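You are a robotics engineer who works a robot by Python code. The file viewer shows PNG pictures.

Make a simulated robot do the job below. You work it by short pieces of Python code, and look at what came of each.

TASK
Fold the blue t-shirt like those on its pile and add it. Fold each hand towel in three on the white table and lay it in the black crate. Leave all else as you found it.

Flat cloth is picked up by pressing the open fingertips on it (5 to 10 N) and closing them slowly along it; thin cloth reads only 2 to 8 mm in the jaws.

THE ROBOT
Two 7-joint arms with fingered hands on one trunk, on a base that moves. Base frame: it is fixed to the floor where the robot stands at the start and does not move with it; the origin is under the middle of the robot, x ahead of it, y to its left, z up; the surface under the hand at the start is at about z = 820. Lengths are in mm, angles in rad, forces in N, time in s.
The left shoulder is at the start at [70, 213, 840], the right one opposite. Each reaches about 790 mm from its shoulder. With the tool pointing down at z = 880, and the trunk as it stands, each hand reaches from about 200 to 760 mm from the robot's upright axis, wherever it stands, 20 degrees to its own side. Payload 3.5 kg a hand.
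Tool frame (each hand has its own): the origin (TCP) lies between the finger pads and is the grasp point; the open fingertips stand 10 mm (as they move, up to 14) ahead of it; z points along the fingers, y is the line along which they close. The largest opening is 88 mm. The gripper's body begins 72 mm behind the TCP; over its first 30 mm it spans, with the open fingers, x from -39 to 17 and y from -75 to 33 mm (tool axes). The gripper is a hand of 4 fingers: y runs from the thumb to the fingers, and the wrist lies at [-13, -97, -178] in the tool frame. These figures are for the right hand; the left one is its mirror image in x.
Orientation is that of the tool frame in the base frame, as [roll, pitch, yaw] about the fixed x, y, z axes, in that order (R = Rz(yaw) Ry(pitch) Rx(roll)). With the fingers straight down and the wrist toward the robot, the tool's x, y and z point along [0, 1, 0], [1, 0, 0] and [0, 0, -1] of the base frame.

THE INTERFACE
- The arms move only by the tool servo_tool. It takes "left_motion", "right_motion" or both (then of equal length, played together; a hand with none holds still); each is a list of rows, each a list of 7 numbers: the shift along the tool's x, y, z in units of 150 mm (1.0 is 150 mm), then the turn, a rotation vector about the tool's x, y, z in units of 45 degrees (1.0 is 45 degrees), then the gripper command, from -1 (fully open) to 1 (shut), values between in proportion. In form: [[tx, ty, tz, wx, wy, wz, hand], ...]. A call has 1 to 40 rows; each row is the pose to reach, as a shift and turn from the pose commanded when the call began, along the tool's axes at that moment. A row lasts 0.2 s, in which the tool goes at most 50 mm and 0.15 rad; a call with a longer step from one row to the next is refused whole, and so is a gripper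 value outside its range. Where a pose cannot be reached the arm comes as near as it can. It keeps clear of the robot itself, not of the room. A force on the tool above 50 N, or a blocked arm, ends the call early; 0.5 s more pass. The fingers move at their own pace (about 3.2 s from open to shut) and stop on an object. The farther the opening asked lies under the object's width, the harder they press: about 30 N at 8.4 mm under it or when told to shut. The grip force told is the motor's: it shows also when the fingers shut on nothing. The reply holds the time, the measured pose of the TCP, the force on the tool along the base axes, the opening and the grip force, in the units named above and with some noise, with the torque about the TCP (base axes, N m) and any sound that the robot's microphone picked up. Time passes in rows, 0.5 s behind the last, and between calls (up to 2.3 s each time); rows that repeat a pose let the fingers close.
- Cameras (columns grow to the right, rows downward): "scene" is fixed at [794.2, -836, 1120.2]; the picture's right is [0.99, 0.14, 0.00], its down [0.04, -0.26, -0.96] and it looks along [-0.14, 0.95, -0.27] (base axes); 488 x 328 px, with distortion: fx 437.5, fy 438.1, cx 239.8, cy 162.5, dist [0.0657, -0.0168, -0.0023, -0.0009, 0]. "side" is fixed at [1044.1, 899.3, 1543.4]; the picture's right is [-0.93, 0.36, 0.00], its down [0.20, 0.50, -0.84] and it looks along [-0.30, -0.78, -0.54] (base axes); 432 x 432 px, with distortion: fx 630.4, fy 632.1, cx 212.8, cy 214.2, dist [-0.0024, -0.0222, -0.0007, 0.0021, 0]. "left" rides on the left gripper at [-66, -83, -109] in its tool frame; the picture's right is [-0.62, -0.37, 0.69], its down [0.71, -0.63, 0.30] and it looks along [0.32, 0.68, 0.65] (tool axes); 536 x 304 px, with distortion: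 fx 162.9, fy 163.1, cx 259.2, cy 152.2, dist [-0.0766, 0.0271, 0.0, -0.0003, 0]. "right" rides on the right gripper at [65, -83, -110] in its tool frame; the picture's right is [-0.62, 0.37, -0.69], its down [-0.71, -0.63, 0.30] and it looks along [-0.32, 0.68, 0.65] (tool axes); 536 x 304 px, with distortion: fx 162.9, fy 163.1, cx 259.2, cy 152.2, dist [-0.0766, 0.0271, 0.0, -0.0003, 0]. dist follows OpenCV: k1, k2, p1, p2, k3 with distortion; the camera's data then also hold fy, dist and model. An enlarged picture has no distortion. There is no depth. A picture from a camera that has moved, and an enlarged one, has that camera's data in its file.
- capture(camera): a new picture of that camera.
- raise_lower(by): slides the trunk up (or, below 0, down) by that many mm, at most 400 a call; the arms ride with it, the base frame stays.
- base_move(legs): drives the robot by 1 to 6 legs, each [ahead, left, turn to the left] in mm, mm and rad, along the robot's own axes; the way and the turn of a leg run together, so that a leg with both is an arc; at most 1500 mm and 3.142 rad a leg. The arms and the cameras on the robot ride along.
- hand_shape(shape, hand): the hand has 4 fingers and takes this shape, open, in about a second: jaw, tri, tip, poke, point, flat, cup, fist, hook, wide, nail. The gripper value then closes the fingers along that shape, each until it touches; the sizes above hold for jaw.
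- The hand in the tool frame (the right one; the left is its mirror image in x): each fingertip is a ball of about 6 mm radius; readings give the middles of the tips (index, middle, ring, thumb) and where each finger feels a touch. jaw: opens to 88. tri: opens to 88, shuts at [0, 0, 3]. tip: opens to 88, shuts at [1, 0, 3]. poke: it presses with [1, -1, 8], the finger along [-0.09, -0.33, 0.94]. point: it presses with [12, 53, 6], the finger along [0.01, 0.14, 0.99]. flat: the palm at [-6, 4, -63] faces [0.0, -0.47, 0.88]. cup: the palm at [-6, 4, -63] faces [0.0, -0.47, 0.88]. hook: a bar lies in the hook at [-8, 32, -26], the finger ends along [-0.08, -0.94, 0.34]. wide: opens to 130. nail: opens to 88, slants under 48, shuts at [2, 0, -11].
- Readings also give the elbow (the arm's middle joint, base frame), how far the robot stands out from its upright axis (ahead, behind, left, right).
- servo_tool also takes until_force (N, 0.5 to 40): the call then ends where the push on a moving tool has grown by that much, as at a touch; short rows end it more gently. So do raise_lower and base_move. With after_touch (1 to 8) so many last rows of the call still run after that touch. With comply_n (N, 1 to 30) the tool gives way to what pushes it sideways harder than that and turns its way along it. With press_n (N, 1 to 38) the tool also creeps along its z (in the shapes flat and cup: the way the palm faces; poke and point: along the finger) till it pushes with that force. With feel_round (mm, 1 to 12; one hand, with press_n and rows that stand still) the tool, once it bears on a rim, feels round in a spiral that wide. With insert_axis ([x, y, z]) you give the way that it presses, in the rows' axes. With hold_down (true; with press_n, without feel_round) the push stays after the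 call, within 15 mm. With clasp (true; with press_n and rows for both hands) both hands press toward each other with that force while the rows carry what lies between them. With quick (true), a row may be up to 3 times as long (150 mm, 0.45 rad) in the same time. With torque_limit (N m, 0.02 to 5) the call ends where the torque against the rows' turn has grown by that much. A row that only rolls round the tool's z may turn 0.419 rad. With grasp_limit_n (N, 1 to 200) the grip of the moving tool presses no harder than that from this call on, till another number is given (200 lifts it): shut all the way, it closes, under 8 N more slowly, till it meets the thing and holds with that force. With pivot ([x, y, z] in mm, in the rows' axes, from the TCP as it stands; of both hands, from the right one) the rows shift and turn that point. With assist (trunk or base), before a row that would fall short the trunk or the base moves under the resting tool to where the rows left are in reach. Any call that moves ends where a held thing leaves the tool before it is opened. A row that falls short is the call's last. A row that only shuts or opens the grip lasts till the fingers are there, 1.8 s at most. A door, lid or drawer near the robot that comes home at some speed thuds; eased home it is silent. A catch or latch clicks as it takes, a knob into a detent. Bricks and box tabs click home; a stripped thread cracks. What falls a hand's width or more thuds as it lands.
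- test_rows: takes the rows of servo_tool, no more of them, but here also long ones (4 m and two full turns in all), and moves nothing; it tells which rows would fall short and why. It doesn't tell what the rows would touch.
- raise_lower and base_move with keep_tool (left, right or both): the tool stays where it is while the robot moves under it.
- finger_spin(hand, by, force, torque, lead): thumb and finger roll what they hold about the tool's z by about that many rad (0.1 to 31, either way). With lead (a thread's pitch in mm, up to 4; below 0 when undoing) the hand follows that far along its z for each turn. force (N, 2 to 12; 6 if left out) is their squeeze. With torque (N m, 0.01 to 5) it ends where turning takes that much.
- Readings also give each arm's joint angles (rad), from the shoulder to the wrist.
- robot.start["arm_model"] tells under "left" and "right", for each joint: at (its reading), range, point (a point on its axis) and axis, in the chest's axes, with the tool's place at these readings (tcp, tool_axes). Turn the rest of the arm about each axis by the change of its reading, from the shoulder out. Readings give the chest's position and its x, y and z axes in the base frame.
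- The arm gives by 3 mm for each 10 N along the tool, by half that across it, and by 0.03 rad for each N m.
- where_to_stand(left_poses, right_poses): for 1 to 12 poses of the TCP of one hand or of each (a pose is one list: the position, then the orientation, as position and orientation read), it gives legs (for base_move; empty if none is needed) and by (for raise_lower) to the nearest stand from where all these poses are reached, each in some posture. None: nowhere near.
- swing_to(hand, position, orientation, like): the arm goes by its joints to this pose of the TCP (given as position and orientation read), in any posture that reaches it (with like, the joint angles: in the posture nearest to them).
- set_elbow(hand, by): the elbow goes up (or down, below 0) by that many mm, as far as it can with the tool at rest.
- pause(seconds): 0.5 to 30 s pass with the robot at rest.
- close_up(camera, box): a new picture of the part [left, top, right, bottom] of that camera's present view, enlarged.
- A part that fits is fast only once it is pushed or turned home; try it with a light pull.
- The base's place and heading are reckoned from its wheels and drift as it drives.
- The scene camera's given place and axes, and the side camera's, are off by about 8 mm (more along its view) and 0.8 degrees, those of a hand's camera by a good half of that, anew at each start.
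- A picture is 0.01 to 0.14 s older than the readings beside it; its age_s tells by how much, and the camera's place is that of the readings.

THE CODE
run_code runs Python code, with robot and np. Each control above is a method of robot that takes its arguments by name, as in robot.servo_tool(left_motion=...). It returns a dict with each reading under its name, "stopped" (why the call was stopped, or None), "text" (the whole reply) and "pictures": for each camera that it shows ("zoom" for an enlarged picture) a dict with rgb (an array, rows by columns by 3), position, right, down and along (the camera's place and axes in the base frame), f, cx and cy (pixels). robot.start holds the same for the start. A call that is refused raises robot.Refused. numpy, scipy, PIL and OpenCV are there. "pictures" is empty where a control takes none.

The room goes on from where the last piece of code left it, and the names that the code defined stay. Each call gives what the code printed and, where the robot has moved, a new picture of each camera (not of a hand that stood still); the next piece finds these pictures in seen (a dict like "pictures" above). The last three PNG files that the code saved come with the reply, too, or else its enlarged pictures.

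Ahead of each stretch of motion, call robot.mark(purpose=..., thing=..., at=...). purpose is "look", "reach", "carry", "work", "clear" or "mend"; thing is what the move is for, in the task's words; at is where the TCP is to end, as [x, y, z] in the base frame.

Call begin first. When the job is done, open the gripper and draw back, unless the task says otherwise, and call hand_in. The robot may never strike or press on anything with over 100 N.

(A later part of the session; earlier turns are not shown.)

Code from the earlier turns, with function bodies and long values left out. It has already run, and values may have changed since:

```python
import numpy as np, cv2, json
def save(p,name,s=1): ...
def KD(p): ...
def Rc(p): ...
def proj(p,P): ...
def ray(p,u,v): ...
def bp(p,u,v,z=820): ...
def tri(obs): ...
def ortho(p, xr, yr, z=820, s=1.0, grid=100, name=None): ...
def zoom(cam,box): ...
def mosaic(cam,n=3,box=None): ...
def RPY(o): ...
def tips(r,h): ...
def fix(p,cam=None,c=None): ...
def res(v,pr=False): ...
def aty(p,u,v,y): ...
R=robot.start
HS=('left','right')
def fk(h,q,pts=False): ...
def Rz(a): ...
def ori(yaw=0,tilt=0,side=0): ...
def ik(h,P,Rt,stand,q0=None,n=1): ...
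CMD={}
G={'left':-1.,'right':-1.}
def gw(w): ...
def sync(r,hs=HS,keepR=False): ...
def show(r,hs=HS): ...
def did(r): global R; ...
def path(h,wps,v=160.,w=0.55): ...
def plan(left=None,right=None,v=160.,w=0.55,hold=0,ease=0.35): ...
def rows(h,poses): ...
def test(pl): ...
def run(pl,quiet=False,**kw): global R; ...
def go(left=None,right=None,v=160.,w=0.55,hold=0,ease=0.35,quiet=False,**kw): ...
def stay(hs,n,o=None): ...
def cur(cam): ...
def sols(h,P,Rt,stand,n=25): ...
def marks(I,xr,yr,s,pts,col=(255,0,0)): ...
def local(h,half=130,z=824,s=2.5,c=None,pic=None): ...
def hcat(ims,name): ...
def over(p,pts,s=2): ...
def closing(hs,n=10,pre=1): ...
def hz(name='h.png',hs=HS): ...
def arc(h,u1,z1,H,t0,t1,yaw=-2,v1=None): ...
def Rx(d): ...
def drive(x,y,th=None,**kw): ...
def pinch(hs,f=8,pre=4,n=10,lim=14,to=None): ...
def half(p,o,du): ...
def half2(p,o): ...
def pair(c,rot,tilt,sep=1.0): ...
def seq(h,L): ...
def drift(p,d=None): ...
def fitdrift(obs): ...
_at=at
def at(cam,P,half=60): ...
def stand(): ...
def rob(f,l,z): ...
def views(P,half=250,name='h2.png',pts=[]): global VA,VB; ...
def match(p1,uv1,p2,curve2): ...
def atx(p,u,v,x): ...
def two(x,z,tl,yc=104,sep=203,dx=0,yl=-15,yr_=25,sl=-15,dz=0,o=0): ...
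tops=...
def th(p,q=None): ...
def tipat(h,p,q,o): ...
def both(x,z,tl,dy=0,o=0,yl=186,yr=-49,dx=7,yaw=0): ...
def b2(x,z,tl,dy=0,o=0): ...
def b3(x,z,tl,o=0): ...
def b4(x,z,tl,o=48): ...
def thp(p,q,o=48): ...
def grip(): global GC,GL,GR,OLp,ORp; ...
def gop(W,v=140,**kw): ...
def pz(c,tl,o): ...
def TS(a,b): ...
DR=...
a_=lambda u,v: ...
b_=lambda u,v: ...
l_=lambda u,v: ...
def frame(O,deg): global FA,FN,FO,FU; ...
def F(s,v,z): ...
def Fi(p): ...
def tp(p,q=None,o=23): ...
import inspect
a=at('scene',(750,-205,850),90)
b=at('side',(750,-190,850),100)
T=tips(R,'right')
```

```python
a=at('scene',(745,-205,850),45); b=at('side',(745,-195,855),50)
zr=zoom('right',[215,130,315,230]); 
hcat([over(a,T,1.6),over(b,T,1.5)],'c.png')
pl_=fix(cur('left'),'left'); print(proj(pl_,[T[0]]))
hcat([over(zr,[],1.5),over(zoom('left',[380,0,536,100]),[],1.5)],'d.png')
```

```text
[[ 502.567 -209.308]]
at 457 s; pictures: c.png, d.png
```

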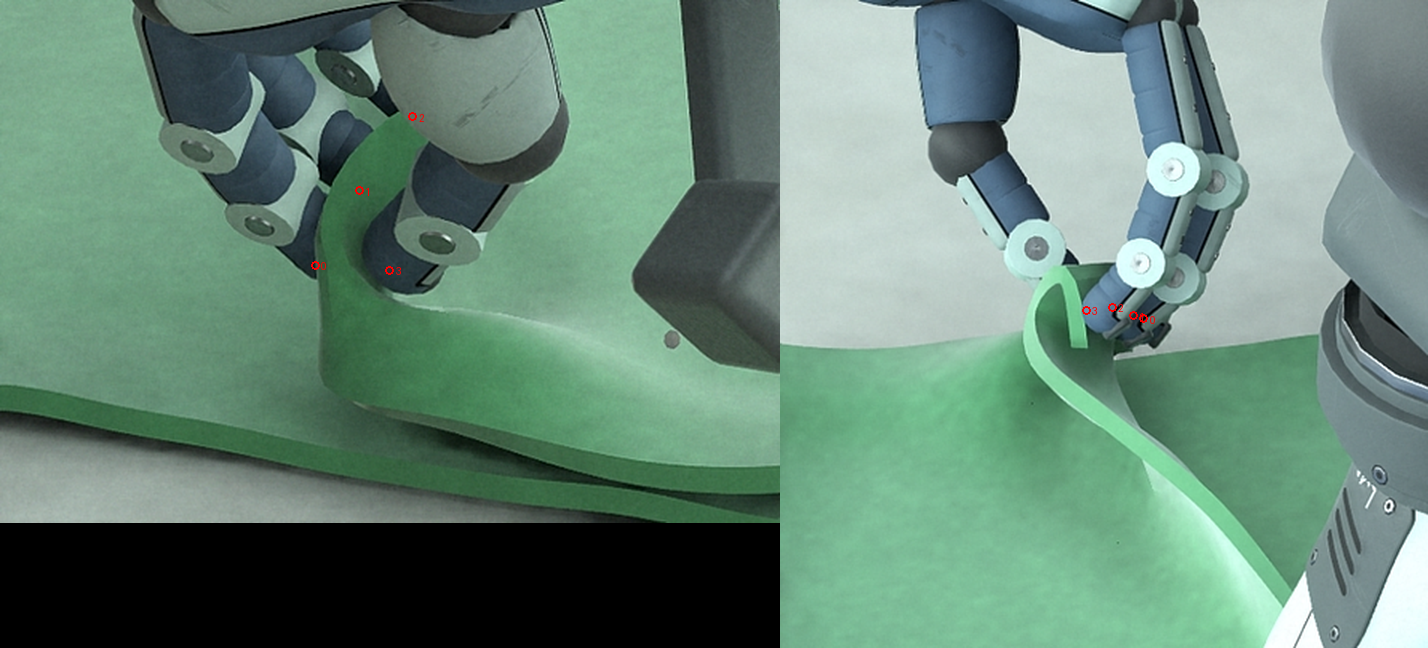

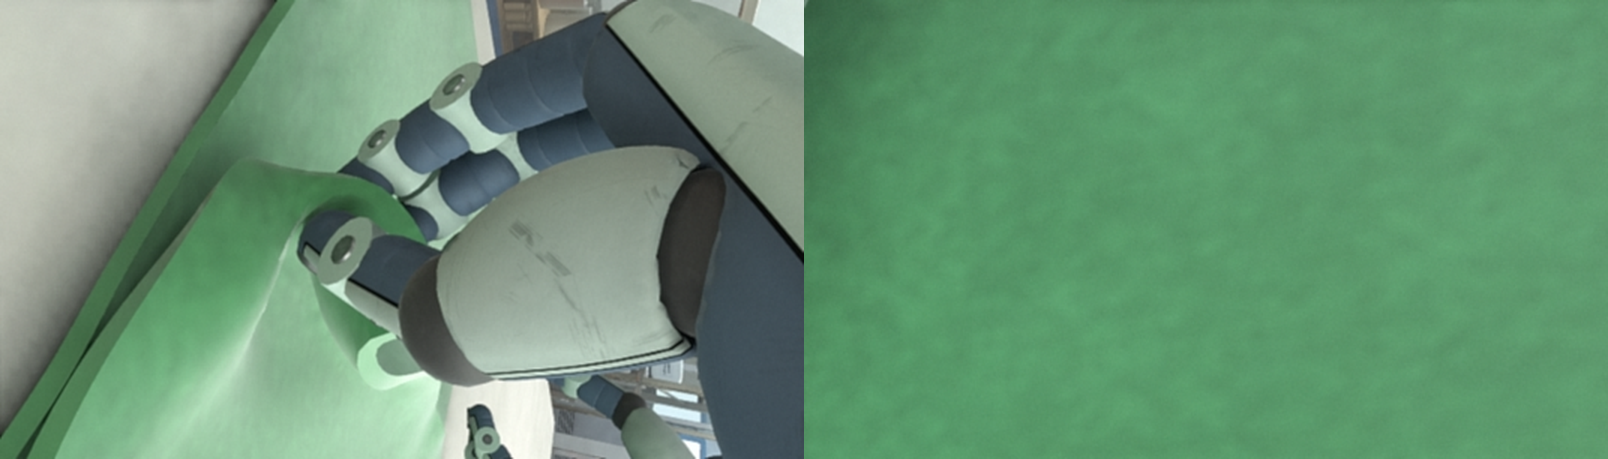

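```python
p,q=CMD['right']
robot.mark(purpose='work',thing='green hand towel',at=[715,-202,857])
L=[]
for i,o in enumerate(np.linspace(7,50,9)[1:]):
    L.append((p+q[:,1]*(o-7)/2+np.array([-1,0,0.4])*(i+1)*1.2,q,o))
L+= [L[-1]]*2
r=run({'right':seq('right',L)})
a=at('scene',(735,-205,850),70); b=at('side',(735,-195,855),70); T=tips(R,'right'); print(T.round())
hcat([over(a,T,1.6),over(b,T,1.5)],'c.png')
```

```text
t 459.6 stop None base [304.2, -91.2, -0.001] chest z 1217.7
  right [714.7, -199.6, 859.8] F [-0.1, 1.5, 1.3] w 48.1 gf 0.0 elb [666.2, -361.9, 1251.9]
   right joints allow a turn about the tool's z of: [3.142, -0.698]
[[ 684. -194.  857.]
 [ 687. -183.  864.]
 [ 691. -172.  875.]
 [ 746. -207.  855.]]
at 460 s; pictures: scene, right, side, c.png
```

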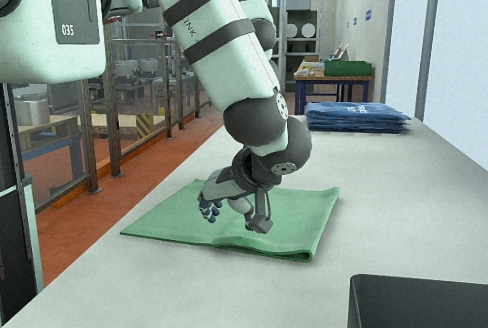

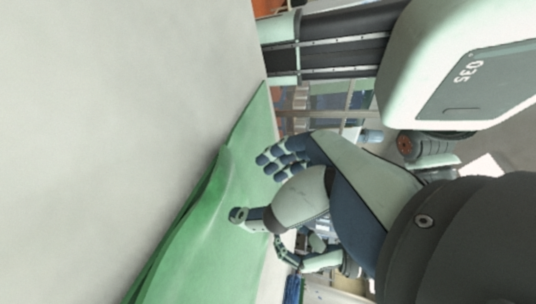

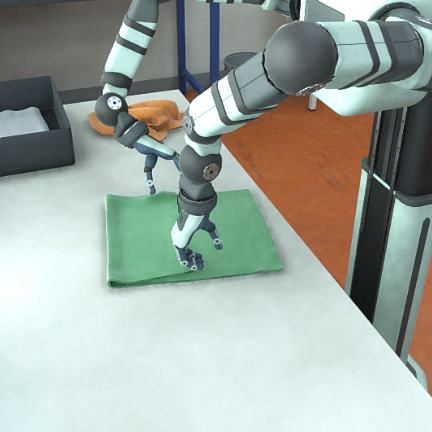

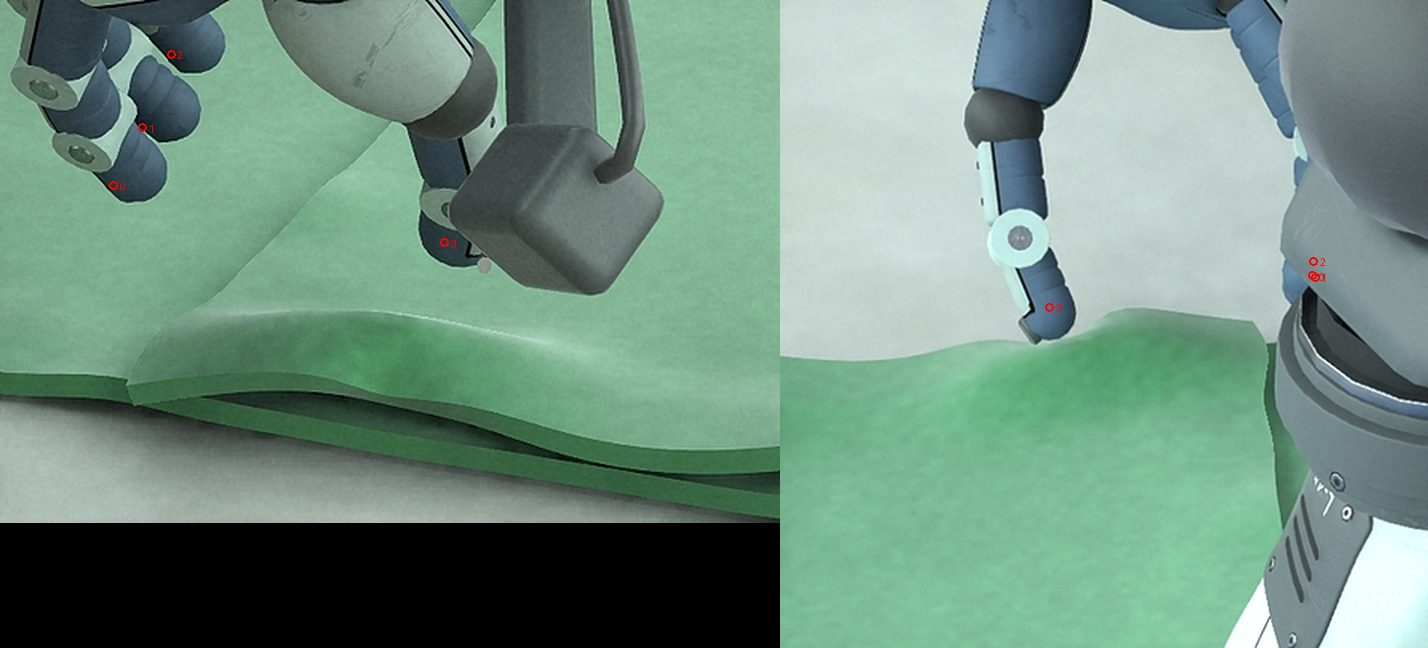

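```python
frame((537,-185),-11.5)
PL=F(14,267,868); PR=F(14,31,868); print(PL,PR)
dx=np.array([112,0,0])
qL=ori(-11.5,0,-3); qR=ori(-11.5,0,3)
pl=plan(left=[([715,56,885],ori(-11.5,-18,-3),36),(PL+dx,qL,36)],
        right=[([705,-192,895],ori(140,3,-22),36),([690,-175,900],ori(65,0,-5),36),(PR+dx,qR,36)],v=160,w=0.68)
t=test(pl)['text']; print(t[:300],len(pl['left']))
if 'every row' in t:
    robot.mark(purpose='reach',thing='green hand towel',at=[float(x) for x in PR])
    run(pl,quiet=True); r=drive(192,-91,0); show(R)
    hcat([local('left',half=90,z=825,s=3.5),local('right',half=90,z=825,s=3.5)],'c.png')
```

```text
[603.95   73.849 868.   ] [ 556.899 -157.413  868.   ]
31 rows: every row is in reach
left fingertips at the last pose, as now bent (base frame): [[736.0, 64.0, 865.0], [739.0, 78.0, 865.0], [742.0, 92.0, 867.0], [695.0, 78.0, 866.0]]
right fingertips at the last pose, as now bent (base frame): [[700.0, -158.0, 866.0], [697.0, -171.0, 865.0], [694.0, -185.0, 868.0], [638.0, -150.0, 867.0]]
every row is in reach
left fingertips at the last pose, as now bent (base frame): [[736.0, 64.0, 865.0], [739.0, 78.0, 865.0], [742.0, 92.0, 867.0], [695.0, 78.0, 866.0]]
right fingertips at the last pose, as now bent (base frame): [[700.0, -158.0, 866.0], [697.0, -171.0, 865.0], [694.0, -185.0, 868 31
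t 468.2 stop None base [193.2, -91.3, -0.002] chest z 1216.9
  left [605.1, 75.5, 867.8] F [0.3, 0.1, 0.0] w 35.2 gf 0.0 elb [484.1, 316.1, 1255.0]
  right [557.0, -154.9, 868.5] F [0.3, 0.7, 0.2] w 36.2 gf 0.0 elb [533.8, -204.8, 1288.0]
t 468.2 stop None base [193.2, -91.3, -0.002] chest z 1216.9
  left [605.1, 75.5, 867.8] F [0.3, 0.1, 0.0] w 35.2 gf 0.0 elb [484.1, 316.1, 1255.0]
  right [557.0, -154.9, 868.5] F [0.3, 0.7, 0.2] w 36.2 gf 0.0 elb [533.8, -204.8, 1288.0]
at 468 s; pictures: scene, right, left, side, c.png
```

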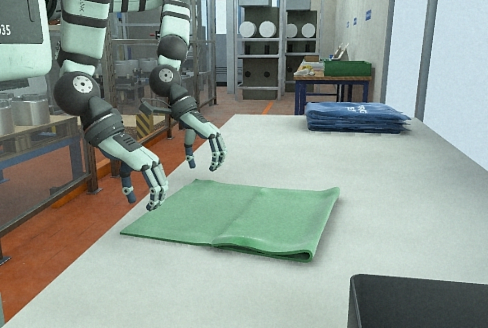

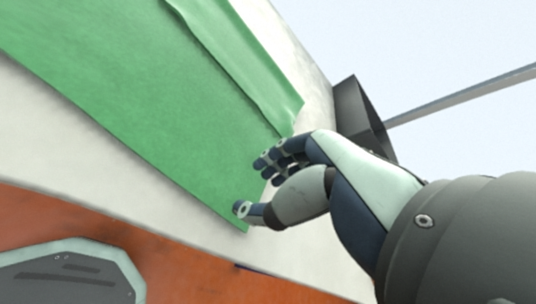

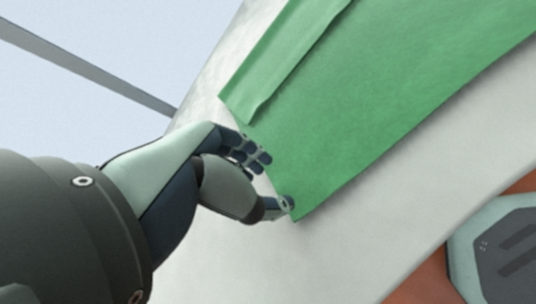

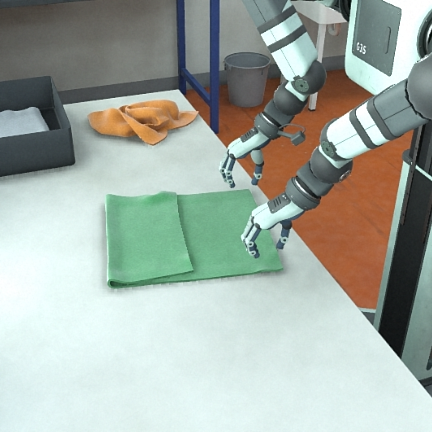

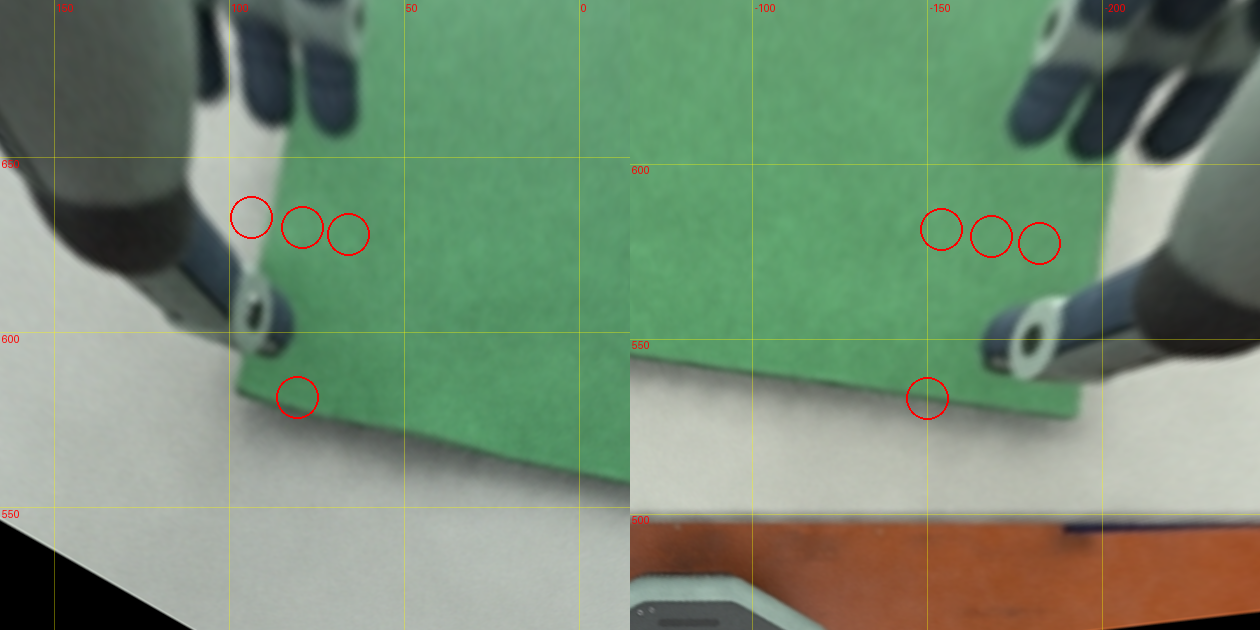

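```python
TL=tips(R,'left'); TR=tips(R,'right')
zs=[_at('scene',TR.mean(0)-[DR[0],DR[1],0],70),_at('scene',TL.mean(0)-[DR[0],DR[1],0],70),_at('side',TR.mean(0)-[DR[0],DR[1],0],70),_at('side',TL.mean(0)-[DR[0],DR[1],0],70)]
hcat([over(drift(zs[0]),TR,1.5),over(drift(zs[1]),TL,1.5)],'c.png'); hcat([over(drift(zs[2]),TR,1.5),over(drift(zs[3]),TL,1.5)],'d.png')
tops(xr=(480,1000),yr=(-330,180),z=828,s=1.6)
```

```text
at 468 s; pictures: c.png, d.png, o.png
```

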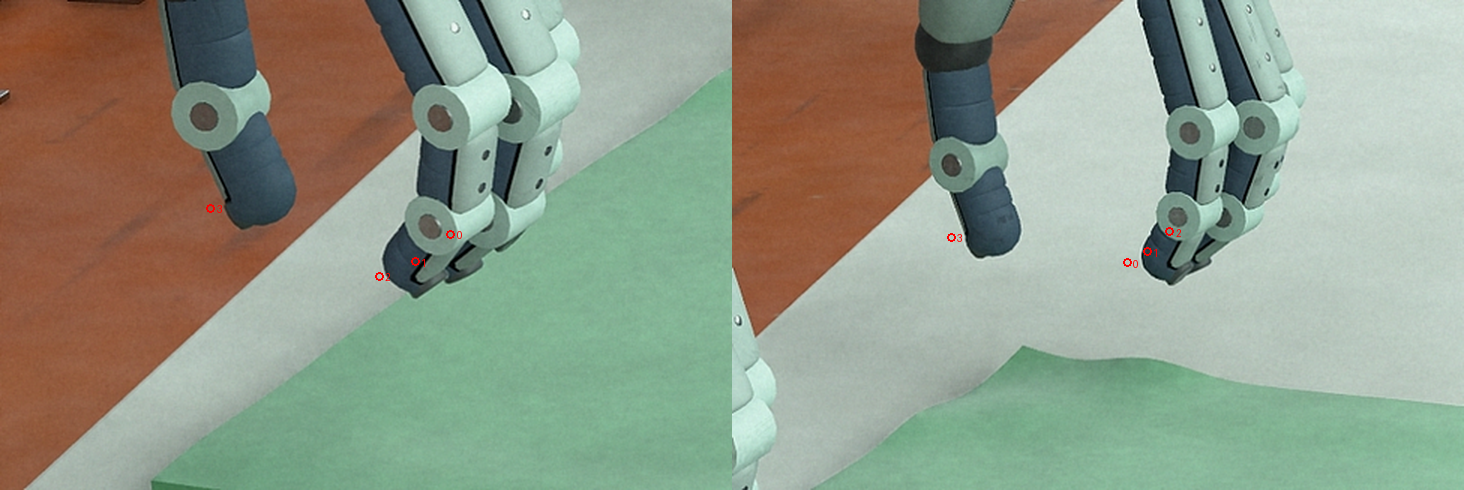

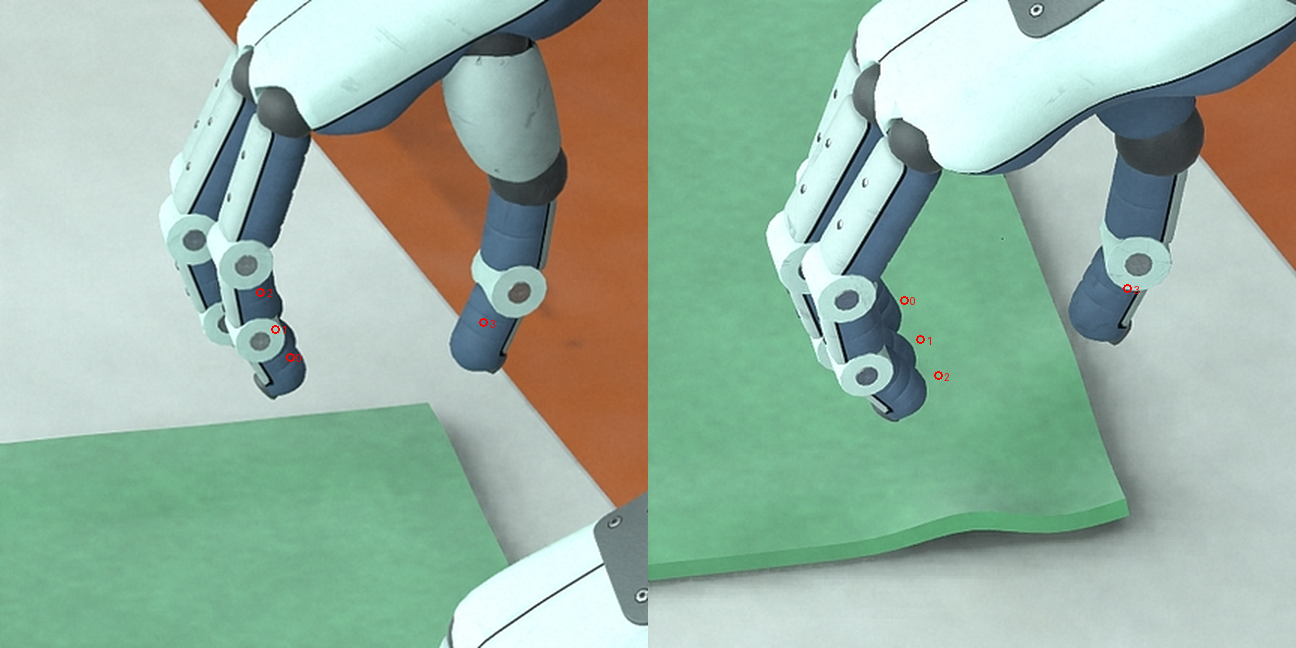

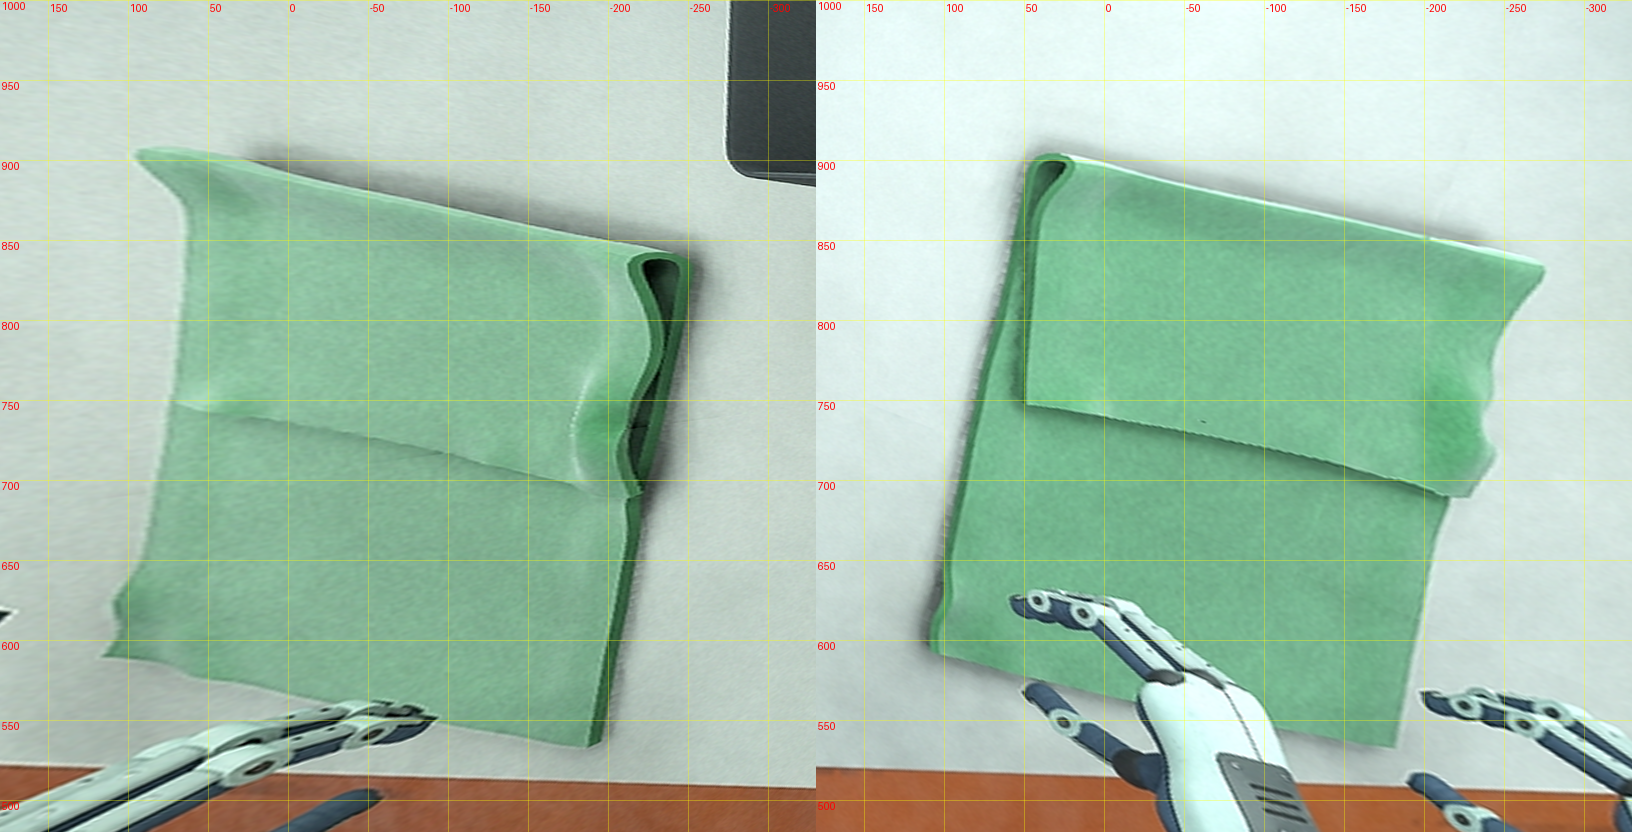

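```python
obs=[(zs[0],262/1.5,195/1.5,TR[3]),(zs[1],260/1.5,231/1.5,TL[3]),(zs[2],477/1.5,345/1.5,TR[3]),(zs[3],450/1.5,315/1.5,TL[3])]
old=DR.copy(); DR=fitdrift(obs); print(DR-old)
tops(xr=(480,1000),yr=(-330,180),z=826,s=1.6)
```

```text
drift [ 1.619 14.861  0.013] res 1.5
[-8.418 -5.841  0.01 ]
at 468 s; pictures: o.png
```

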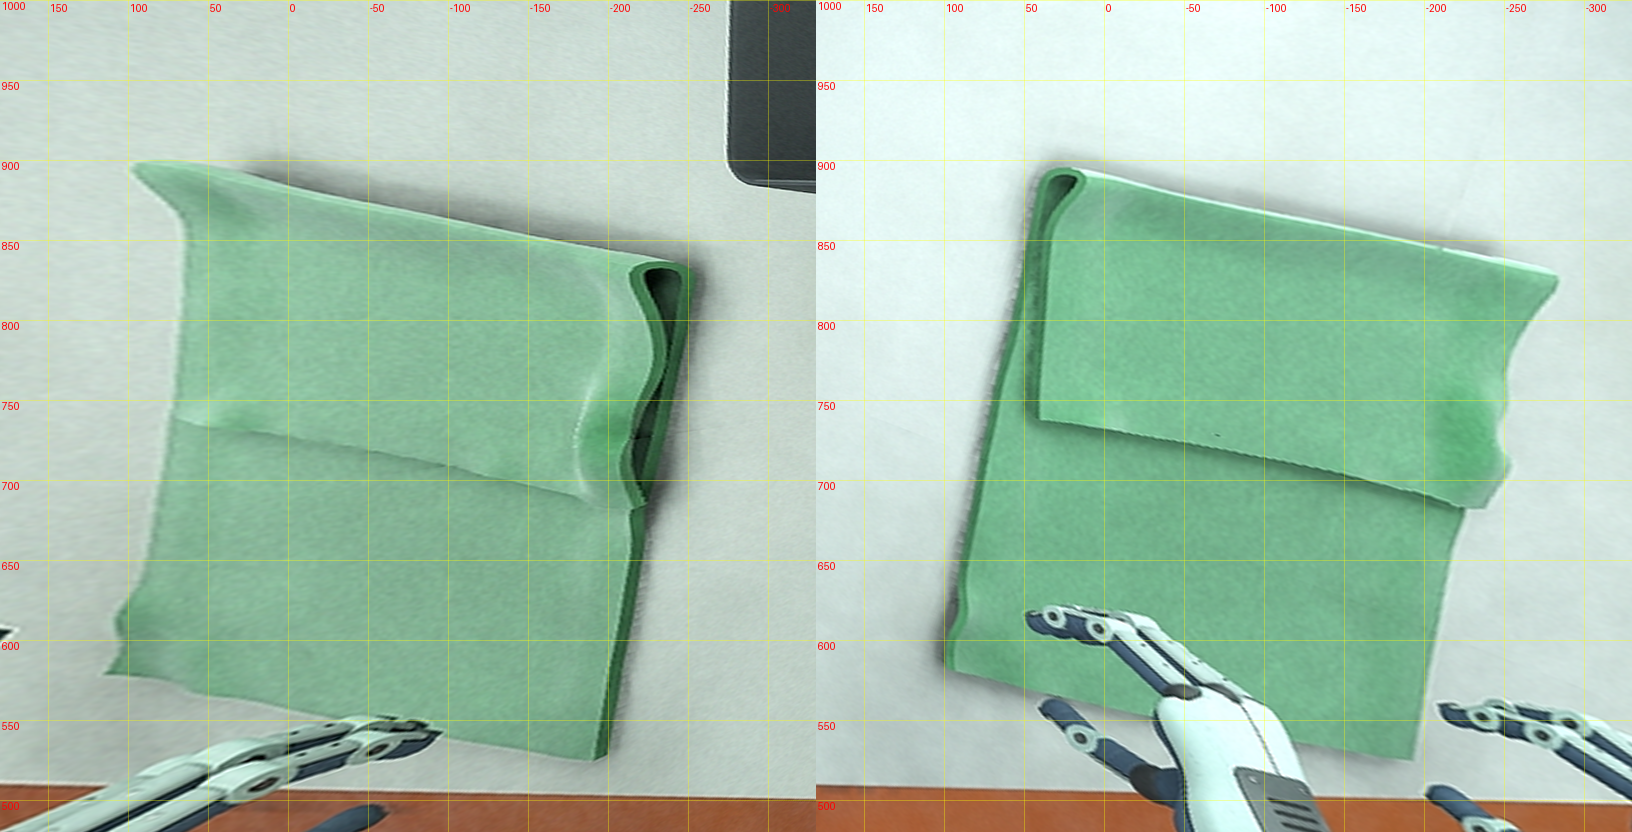

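```python
frame((526.5,-192),-10.9)
PL=F(16,264,838); PR=F(16,31,837); print(PL,PR)
pl=plan(left=[(PL+[0,0,10],qL,36),(PL,qL,36)],right=[(PR+[0,0,10],qR,36),(PR,qR,36)],v=70)
t=test(pl)['text']; print(t[:60])
if 'every row' in t:
    robot.mark(purpose='reach',thing='green hand towel',at=[float(x) for x in PR])
    run(pl,quiet=True)
    r=pinch(HS,f=7,pre=4,n=9,lim=14)
    a=at('scene',PR,60); b=at('side',PL,60)
    hcat([over(a,[],1.5),over(b,[],1.2)],'c.png'); hz('d.png')
```

```text
[592.133  64.212 838.   ] [ 548.073 -164.585  837.   ]
3 rows: every row is in reach
left fingertips at the last pose, as now bent (base frame): [[614.0, 54.0, 836.0], [617.0, 67.0, 835.0], [620.0, 81.0, 836.0], [568.0, 68.0, 836.0]]
right fingertips at the last pose, as now bent (base frame): [[572.0, -165.0, 835.0], [569.0, -179.0, 834.0], [567.0, -193.0, 836.0], [524.0, -161.0, 835.0]]
every row is in reach
left fingertips at the last pose, as n
pressed [([592.6, 62.3, 832.5], [0.6, 0.5, 5.4]), ([548.4, -165.2, 831.5], [0.3, 1.1, 5.8])]
t 475.1 stop None base [193.2, -91.3, -0.002] chest z 1216.4
  left [593.4, 61.2, 831.4] F [0.9, 0.0, 8.0] w 11.3 gf 13.9 elb [498.9, 301.1, 1223.9]
  right [548.5, -164.7, 830.6] F [1.2, -0.1, 7.2] w 12.1 gf 13.7 elb [540.1, -199.8, 1245.1]
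   left joints allow a turn about the tool's z of: [3.316, 0.0] | right joints allow a turn about the tool's z of: [3.316, -0.349]
[[[-4.9, 11.3, 2.5], [9.2, 11.3, 1.8], [22.9, 8.6, 0.9], [-1.1, -4.4, 0.2]], [[4.4, 9.0, 2.3], [-9.9, 11.0, 2.2], [-23.2, 7.8, -0.5], [1.1, -3.5, 0.3]]]
at 475 s; pictures: scene, right, left, side, c.png, d.png
```

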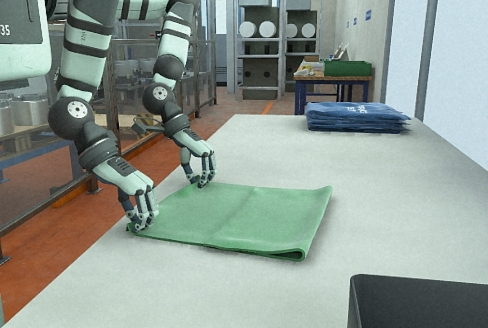

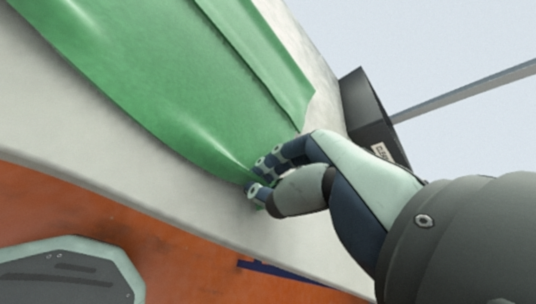

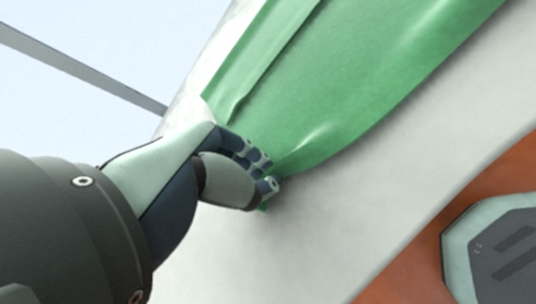

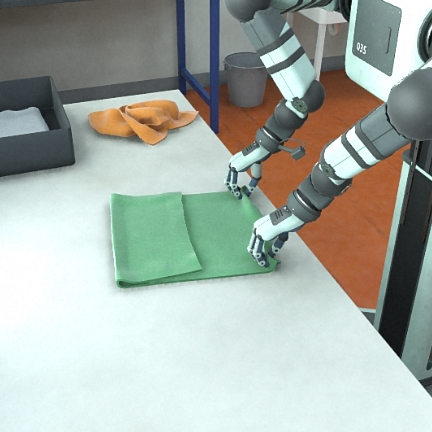

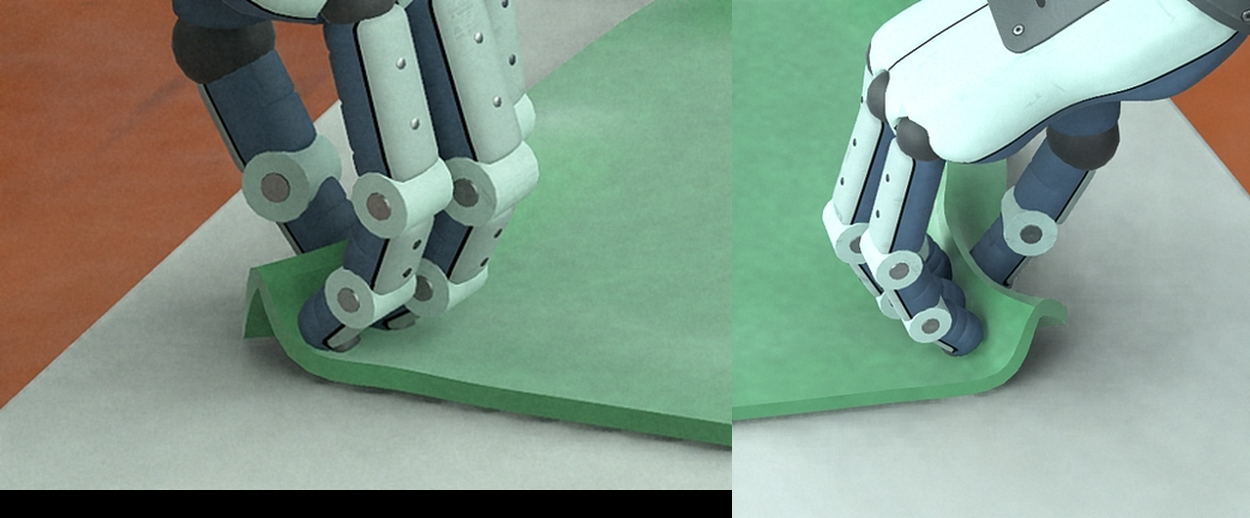

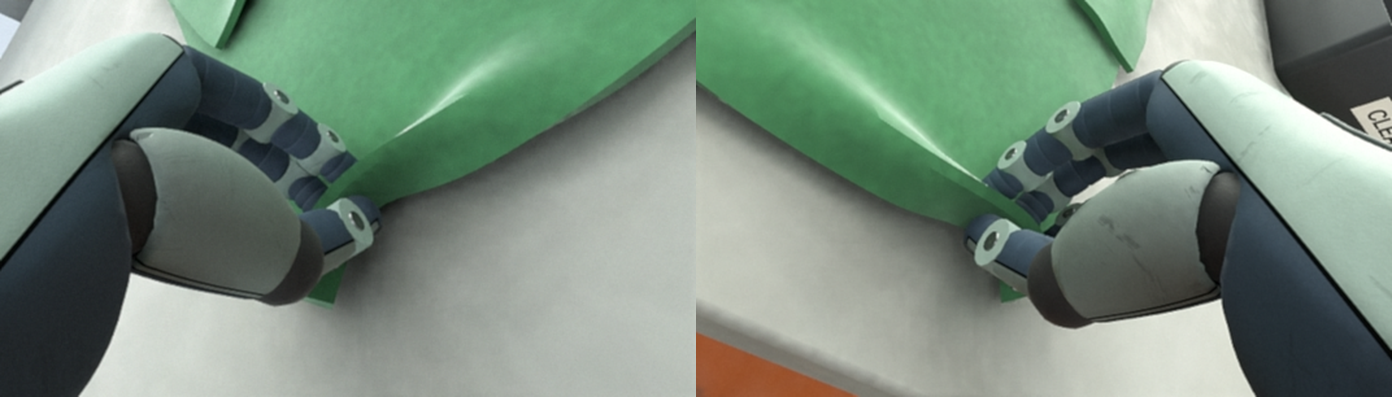

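```python
tops(xr=(480,1000),yr=(-330,180),z=828,s=1.6)
sync(R,keepR=True)
def ft(s,z,tl,o=0,vl=264,vr=31): return (F(s,vl,z),ori(FA,tl,-3),o),(F(s,vr,z),ori(FA,tl,3),o)
for tl in (-45,-55,-65):
    W=[ft(22,868,0),ft(55,912,-8),ft(125,940,-25),ft(185,915,tl+8),ft(220,880,tl),ft(232,868,tl),ft(300,875,tl,50)]
    pl=plan(left=[w[0] for w in W],right=[w[1] for w in W],v=130); t=test(pl)['text']; print(tl,len(pl['left']),t[:500],'\n')
```

```text
15 rows: left hand would fall short: row 11, 12, 13, 14, 15 (row 11: the arm is stretched; short by 19.0 mm and 0.035 rad; no clear posture reaches the last pose from here; it does with the base 200.0 mm ahead and 0.0 to the left; with assist the robot looks for a place from which the rows are in reach)
right hand would fall short: row 13, 14, 15 (row 13: the arm is stretched; short by 7.0 mm and 0.0 rad; no clear posture reaches the last pose from here; it does with the base 100.0 mm ahead and 0.0 to the left; it does with the tool turned by [0.175, -0.401, -0.279] rad about the base axes; with assist the robot looks for a place from which the rows are in reach)
left fingertips at the last pose, as now bent (base frame): [[874.0, 6.0, 863.0], [877.0, 20.0, 863.0], [879.0, 34.0, 865.0], [866.0, 12.0, 875.0]]
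right fingertips at the last pose, as now bent (base frame): [[833.0, -215.0, 865.0], [830.0, -229.0, 863.0], [826.0, -242.0, 866.0], [823.0, -217.0, 876.0]]
-45 15 left hand would fall short: row 11, 12, 13, 14, 15 (row 11: the arm is stretched; short by 19.0 mm and 0.035 rad; no clear posture reaches the last pose from here; it does with the base 200.0 mm ahead and 0.0 to the left; with assist the robot looks for a place from which the rows are in reach)
right hand would fall short: row 13, 14, 15 (row 13: the arm is stretched; short by 7.0 mm and 0.0 rad; no clear posture reaches the last pose from here; it does with the base 100.0 mm ahead and 0.0 to th 

16 rows: left hand would fall short: row 11, 12, 13, 14, 15, 16 (row 11: the arm is stretched; short by 19.0 mm and 0.052 rad; no clear posture reaches the last pose from here; it does with the base 200.0 mm ahead and 0.0 to the left; with assist the robot looks for a place from which the rows are in reach)
right hand would fall short: row 12, 13, 14, 15, 16 (row 12: the arm is stretched; short by 6.0 mm and 0.017 rad; no clear posture reaches the last pose from here; it does with the base 100.0 mm ahead and 0.0 to the left and the trunk moved by -150.0; with assist the robot looks for a place from which the rows are in reach)
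left fingertips at the last pose, as now bent (base frame): [[872.0, 6.0, 862.0], [875.0, 20.0, 862.0], [878.0, 34.0, 864.0], [867.0, 12.0, 876.0]]
right fingertips at the last pose, as now bent (base frame): [[831.0, -215.0, 864.0], [828.0, -228.0, 862.0], [825.0, -242.0, 866.0], [824.0, -217.0, 876.0]]
-55 16 left hand would fall short: row 11, 12, 13, 14, 15, 16 (row 11: the arm is stretched; short by 19.0 mm and 0.052 rad; no clear posture reaches the last pose from here; it does with the base 200.0 mm ahead and 0.0 to the left; with assist the robot looks for a place from which the rows are in reach)
right hand would fall short: row 12, 13, 14, 15, 16 (row 12: the arm is stretched; short by 6.0 mm and 0.017 rad; no clear posture reaches the last pose from here; it does with the base 100.0 mm ahead 

18 rows: left hand would fall short: row 12, 13, 14, 15, 16, 17, 18 (row 12: the arm is stretched; short by 16.0 mm and 0.087 rad; no clear posture reaches the last pose from here; it does with the base 200.0 mm ahead and 0.0 to the left and the trunk moved by -150.0; with assist the robot looks for a place from which the rows are in reach)
right hand would fall short: row 13, 14, 15, 16, 17, 18 (row 13: the arm is stretched; short by 11.0 mm and 0.017 rad; no clear posture reaches the last pose from here; it does with the base 200.0 mm ahead and 0.0 to the left; with assist the robot looks for a place from which the rows are in reach)
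left fingertips at the last pose, as now bent (base frame): [[870.0, 7.0, 861.0], [873.0, 20.0, 861.0], [876.0, 34.0, 864.0], [867.0, 11.0, 876.0]]
right fingertips at the last pose, as now bent (base frame): [[829.0, -214.0, 863.0], [826.0, -228.0, 862.0], [824.0, -242.0, 865.0], [824.0, -218.0, 876.0]]
-65 18 left hand would fall short: row 12, 13, 14, 15, 16, 17, 18 (row 12: the arm is stretched; short by 16.0 mm and 0.087 rad; no clear posture reaches the last pose from here; it does with the base 200.0 mm ahead and 0.0 to the left and the trunk moved by -150.0; with assist the robot looks for a place from which the rows are in reach)
right hand would fall short: row 13, 14, 15, 16, 17, 18 (row 13: the arm is stretched; short by 11.0 mm and 0.017 rad; no clear posture reaches the last pose from her
at 475 s; pictures: scene, side, o.png
```

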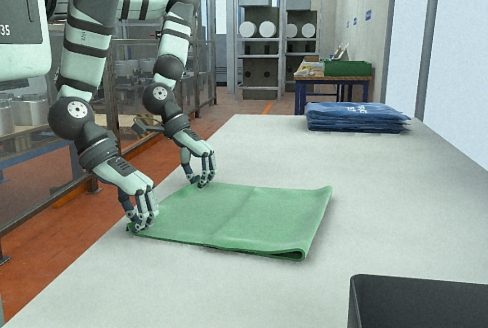

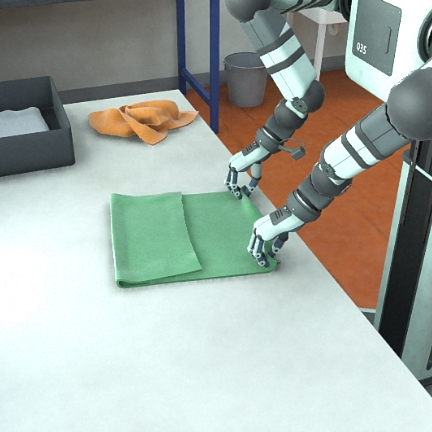

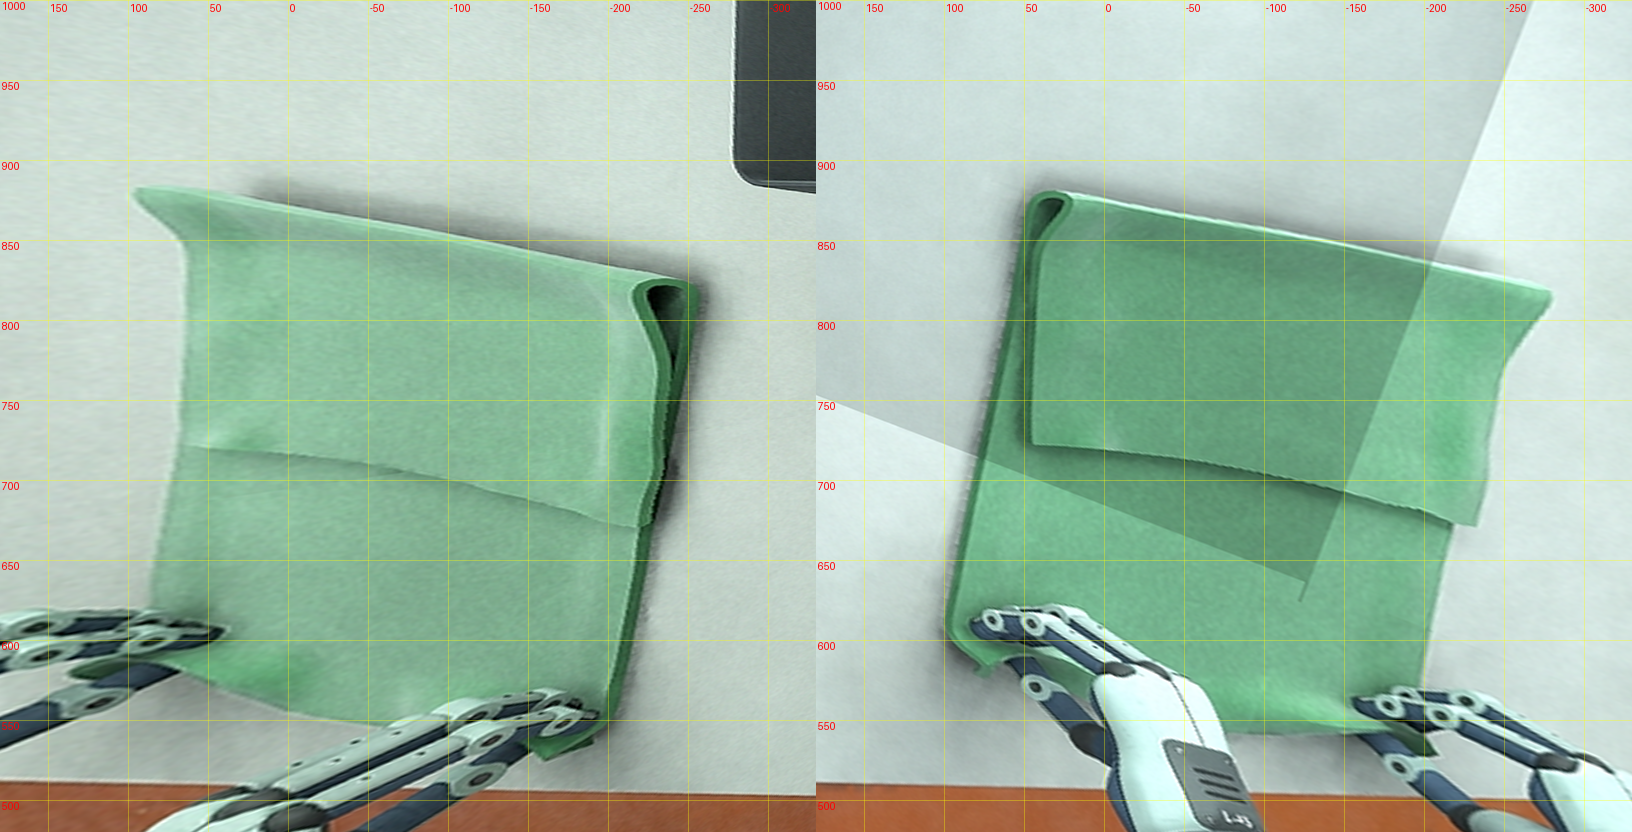

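```python
D=125
for tl in (-50,-58):
    W=[ft(22,868,0),ft(48,900,-10),ft(68,915,-22),ft(212-D,892,tl+10),ft(228-D,872,tl),ft(250-D,872,tl,30),ft(310-D,885,tl+10,40)]
    pl=plan(left=[w[0] for w in W],right=[w[1] for w in W],v=130); t=test(pl)['text']; print(tl,len(pl['left']),t[:300],'\n')
```

```text
14 rows: every row is in reach
left fingertips at the last pose, as now bent (base frame): [[762.0, 28.0, 873.0], [765.0, 41.0, 873.0], [767.0, 55.0, 876.0], [753.0, 34.0, 885.0]]
right fingertips at the last pose, as now bent (base frame): [[720.0, -193.0, 875.0], [718.0, -207.0, 874.0], [714.0, -221.0, 877.0], [710.0, -195.0, 885.0]]
-50 14 every row is in reach
left fingertips at the last pose, as now bent (base frame): [[762.0, 28.0, 873.0], [765.0, 41.0, 873.0], [767.0, 55.0, 876.0], [753.0, 34.0, 885.0]]
right fingertips at the last pose, as now bent (base frame): [[720.0, -193.0, 875.0], [718.0, -207.0, 874.0], [714.0, -221.0, 877 

15 rows: every row is in reach
left fingertips at the last pose, as now bent (base frame): [[760.0, 28.0, 872.0], [763.0, 42.0, 872.0], [766.0, 56.0, 875.0], [753.0, 33.0, 885.0]]
right fingertips at the last pose, as now bent (base frame): [[719.0, -193.0, 874.0], [717.0, -207.0, 873.0], [713.0, -220.0, 876.0], [710.0, -196.0, 886.0]]
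-58 15 every row is in reach
left fingertips at the last pose, as now bent (base frame): [[760.0, 28.0, 872.0], [763.0, 42.0, 872.0], [766.0, 56.0, 875.0], [753.0, 33.0, 885.0]]
right fingertips at the last pose, as now bent (base frame): [[719.0, -193.0, 874.0], [717.0, -207.0, 873.0], [713.0, -220.0, 876
at 475 s; pictures: scene, side
```

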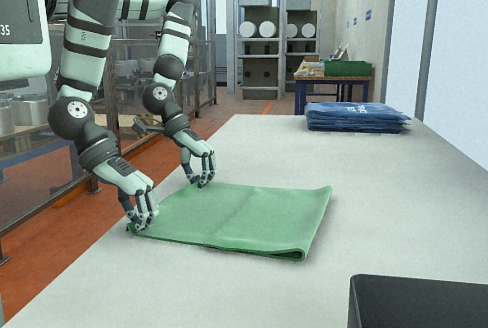

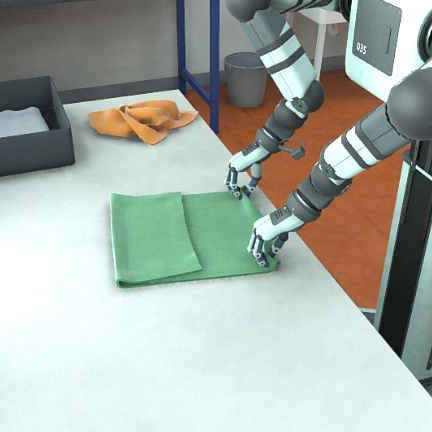

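```python
robot.mark(purpose='work',thing='green hand towel',at=[float(x) for x in F(208,31,890)])
W=[ft(21,866,0),ft(44,903,-10),ft(68,922,-22)]
run(plan(left=[w[0] for w in W],right=[w[1] for w in W],v=120),quiet=True)
print(R['left_grip_width'],R['right_grip_width'])
if min(R['left_grip_width'],R['right_grip_width'])>3:
    b=R['robot x, y, heading']; r=drive(b[0]+D*FU[0],b[1]+D*FU[1])
    W=[ft(203,905,-40),ft(210,888,-52)]
    run(plan(left=[w[0] for w in W],right=[w[1] for w in W],v=90))
a=at('scene',F(210,20,860),110); b=at('side',F(210,260,860),110)
hcat([over(a,[F(s,0,826) for s in (140,300)],1.6),over(b,[F(s,295,826) for s in (140,300)],1.3)],'c.png')
```

```text
5.2 7.6
t 478.8 stop None base [319.4, -117.3, 0.0] chest z 1216.3
  left [765.5, 31.4, 918.8] F [-0.2, -0.2, -0.4] w 5.3 gf 14.1 elb [635.9, 224.1, 1318.0]
  right [721.9, -198.5, 919.6] F [0.3, 0.2, 0.9] w 7.4 gf 14.3 elb [653.0, -377.1, 1342.9]
t 481.3 stop None base [319.4, -117.3, 0.0] chest z 1216.4
  left [782.4, 28.9, 888.2] F [-0.1, 0.0, -0.2] w 5.2 gf 14.2 elb [680.0, 119.9, 1264.1]
  right [738.5, -201.7, 888.2] F [0.6, 0.4, 1.9] w 7.1 gf 13.6 elb [673.8, -372.0, 1283.1]
   left joints allow a turn about the tool's z of: [1.047, -0.698] | right joints allow a turn about the tool's z of: [0.873, -1.745]
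at 481 s; pictures: scene, right, left, side, c.png
```

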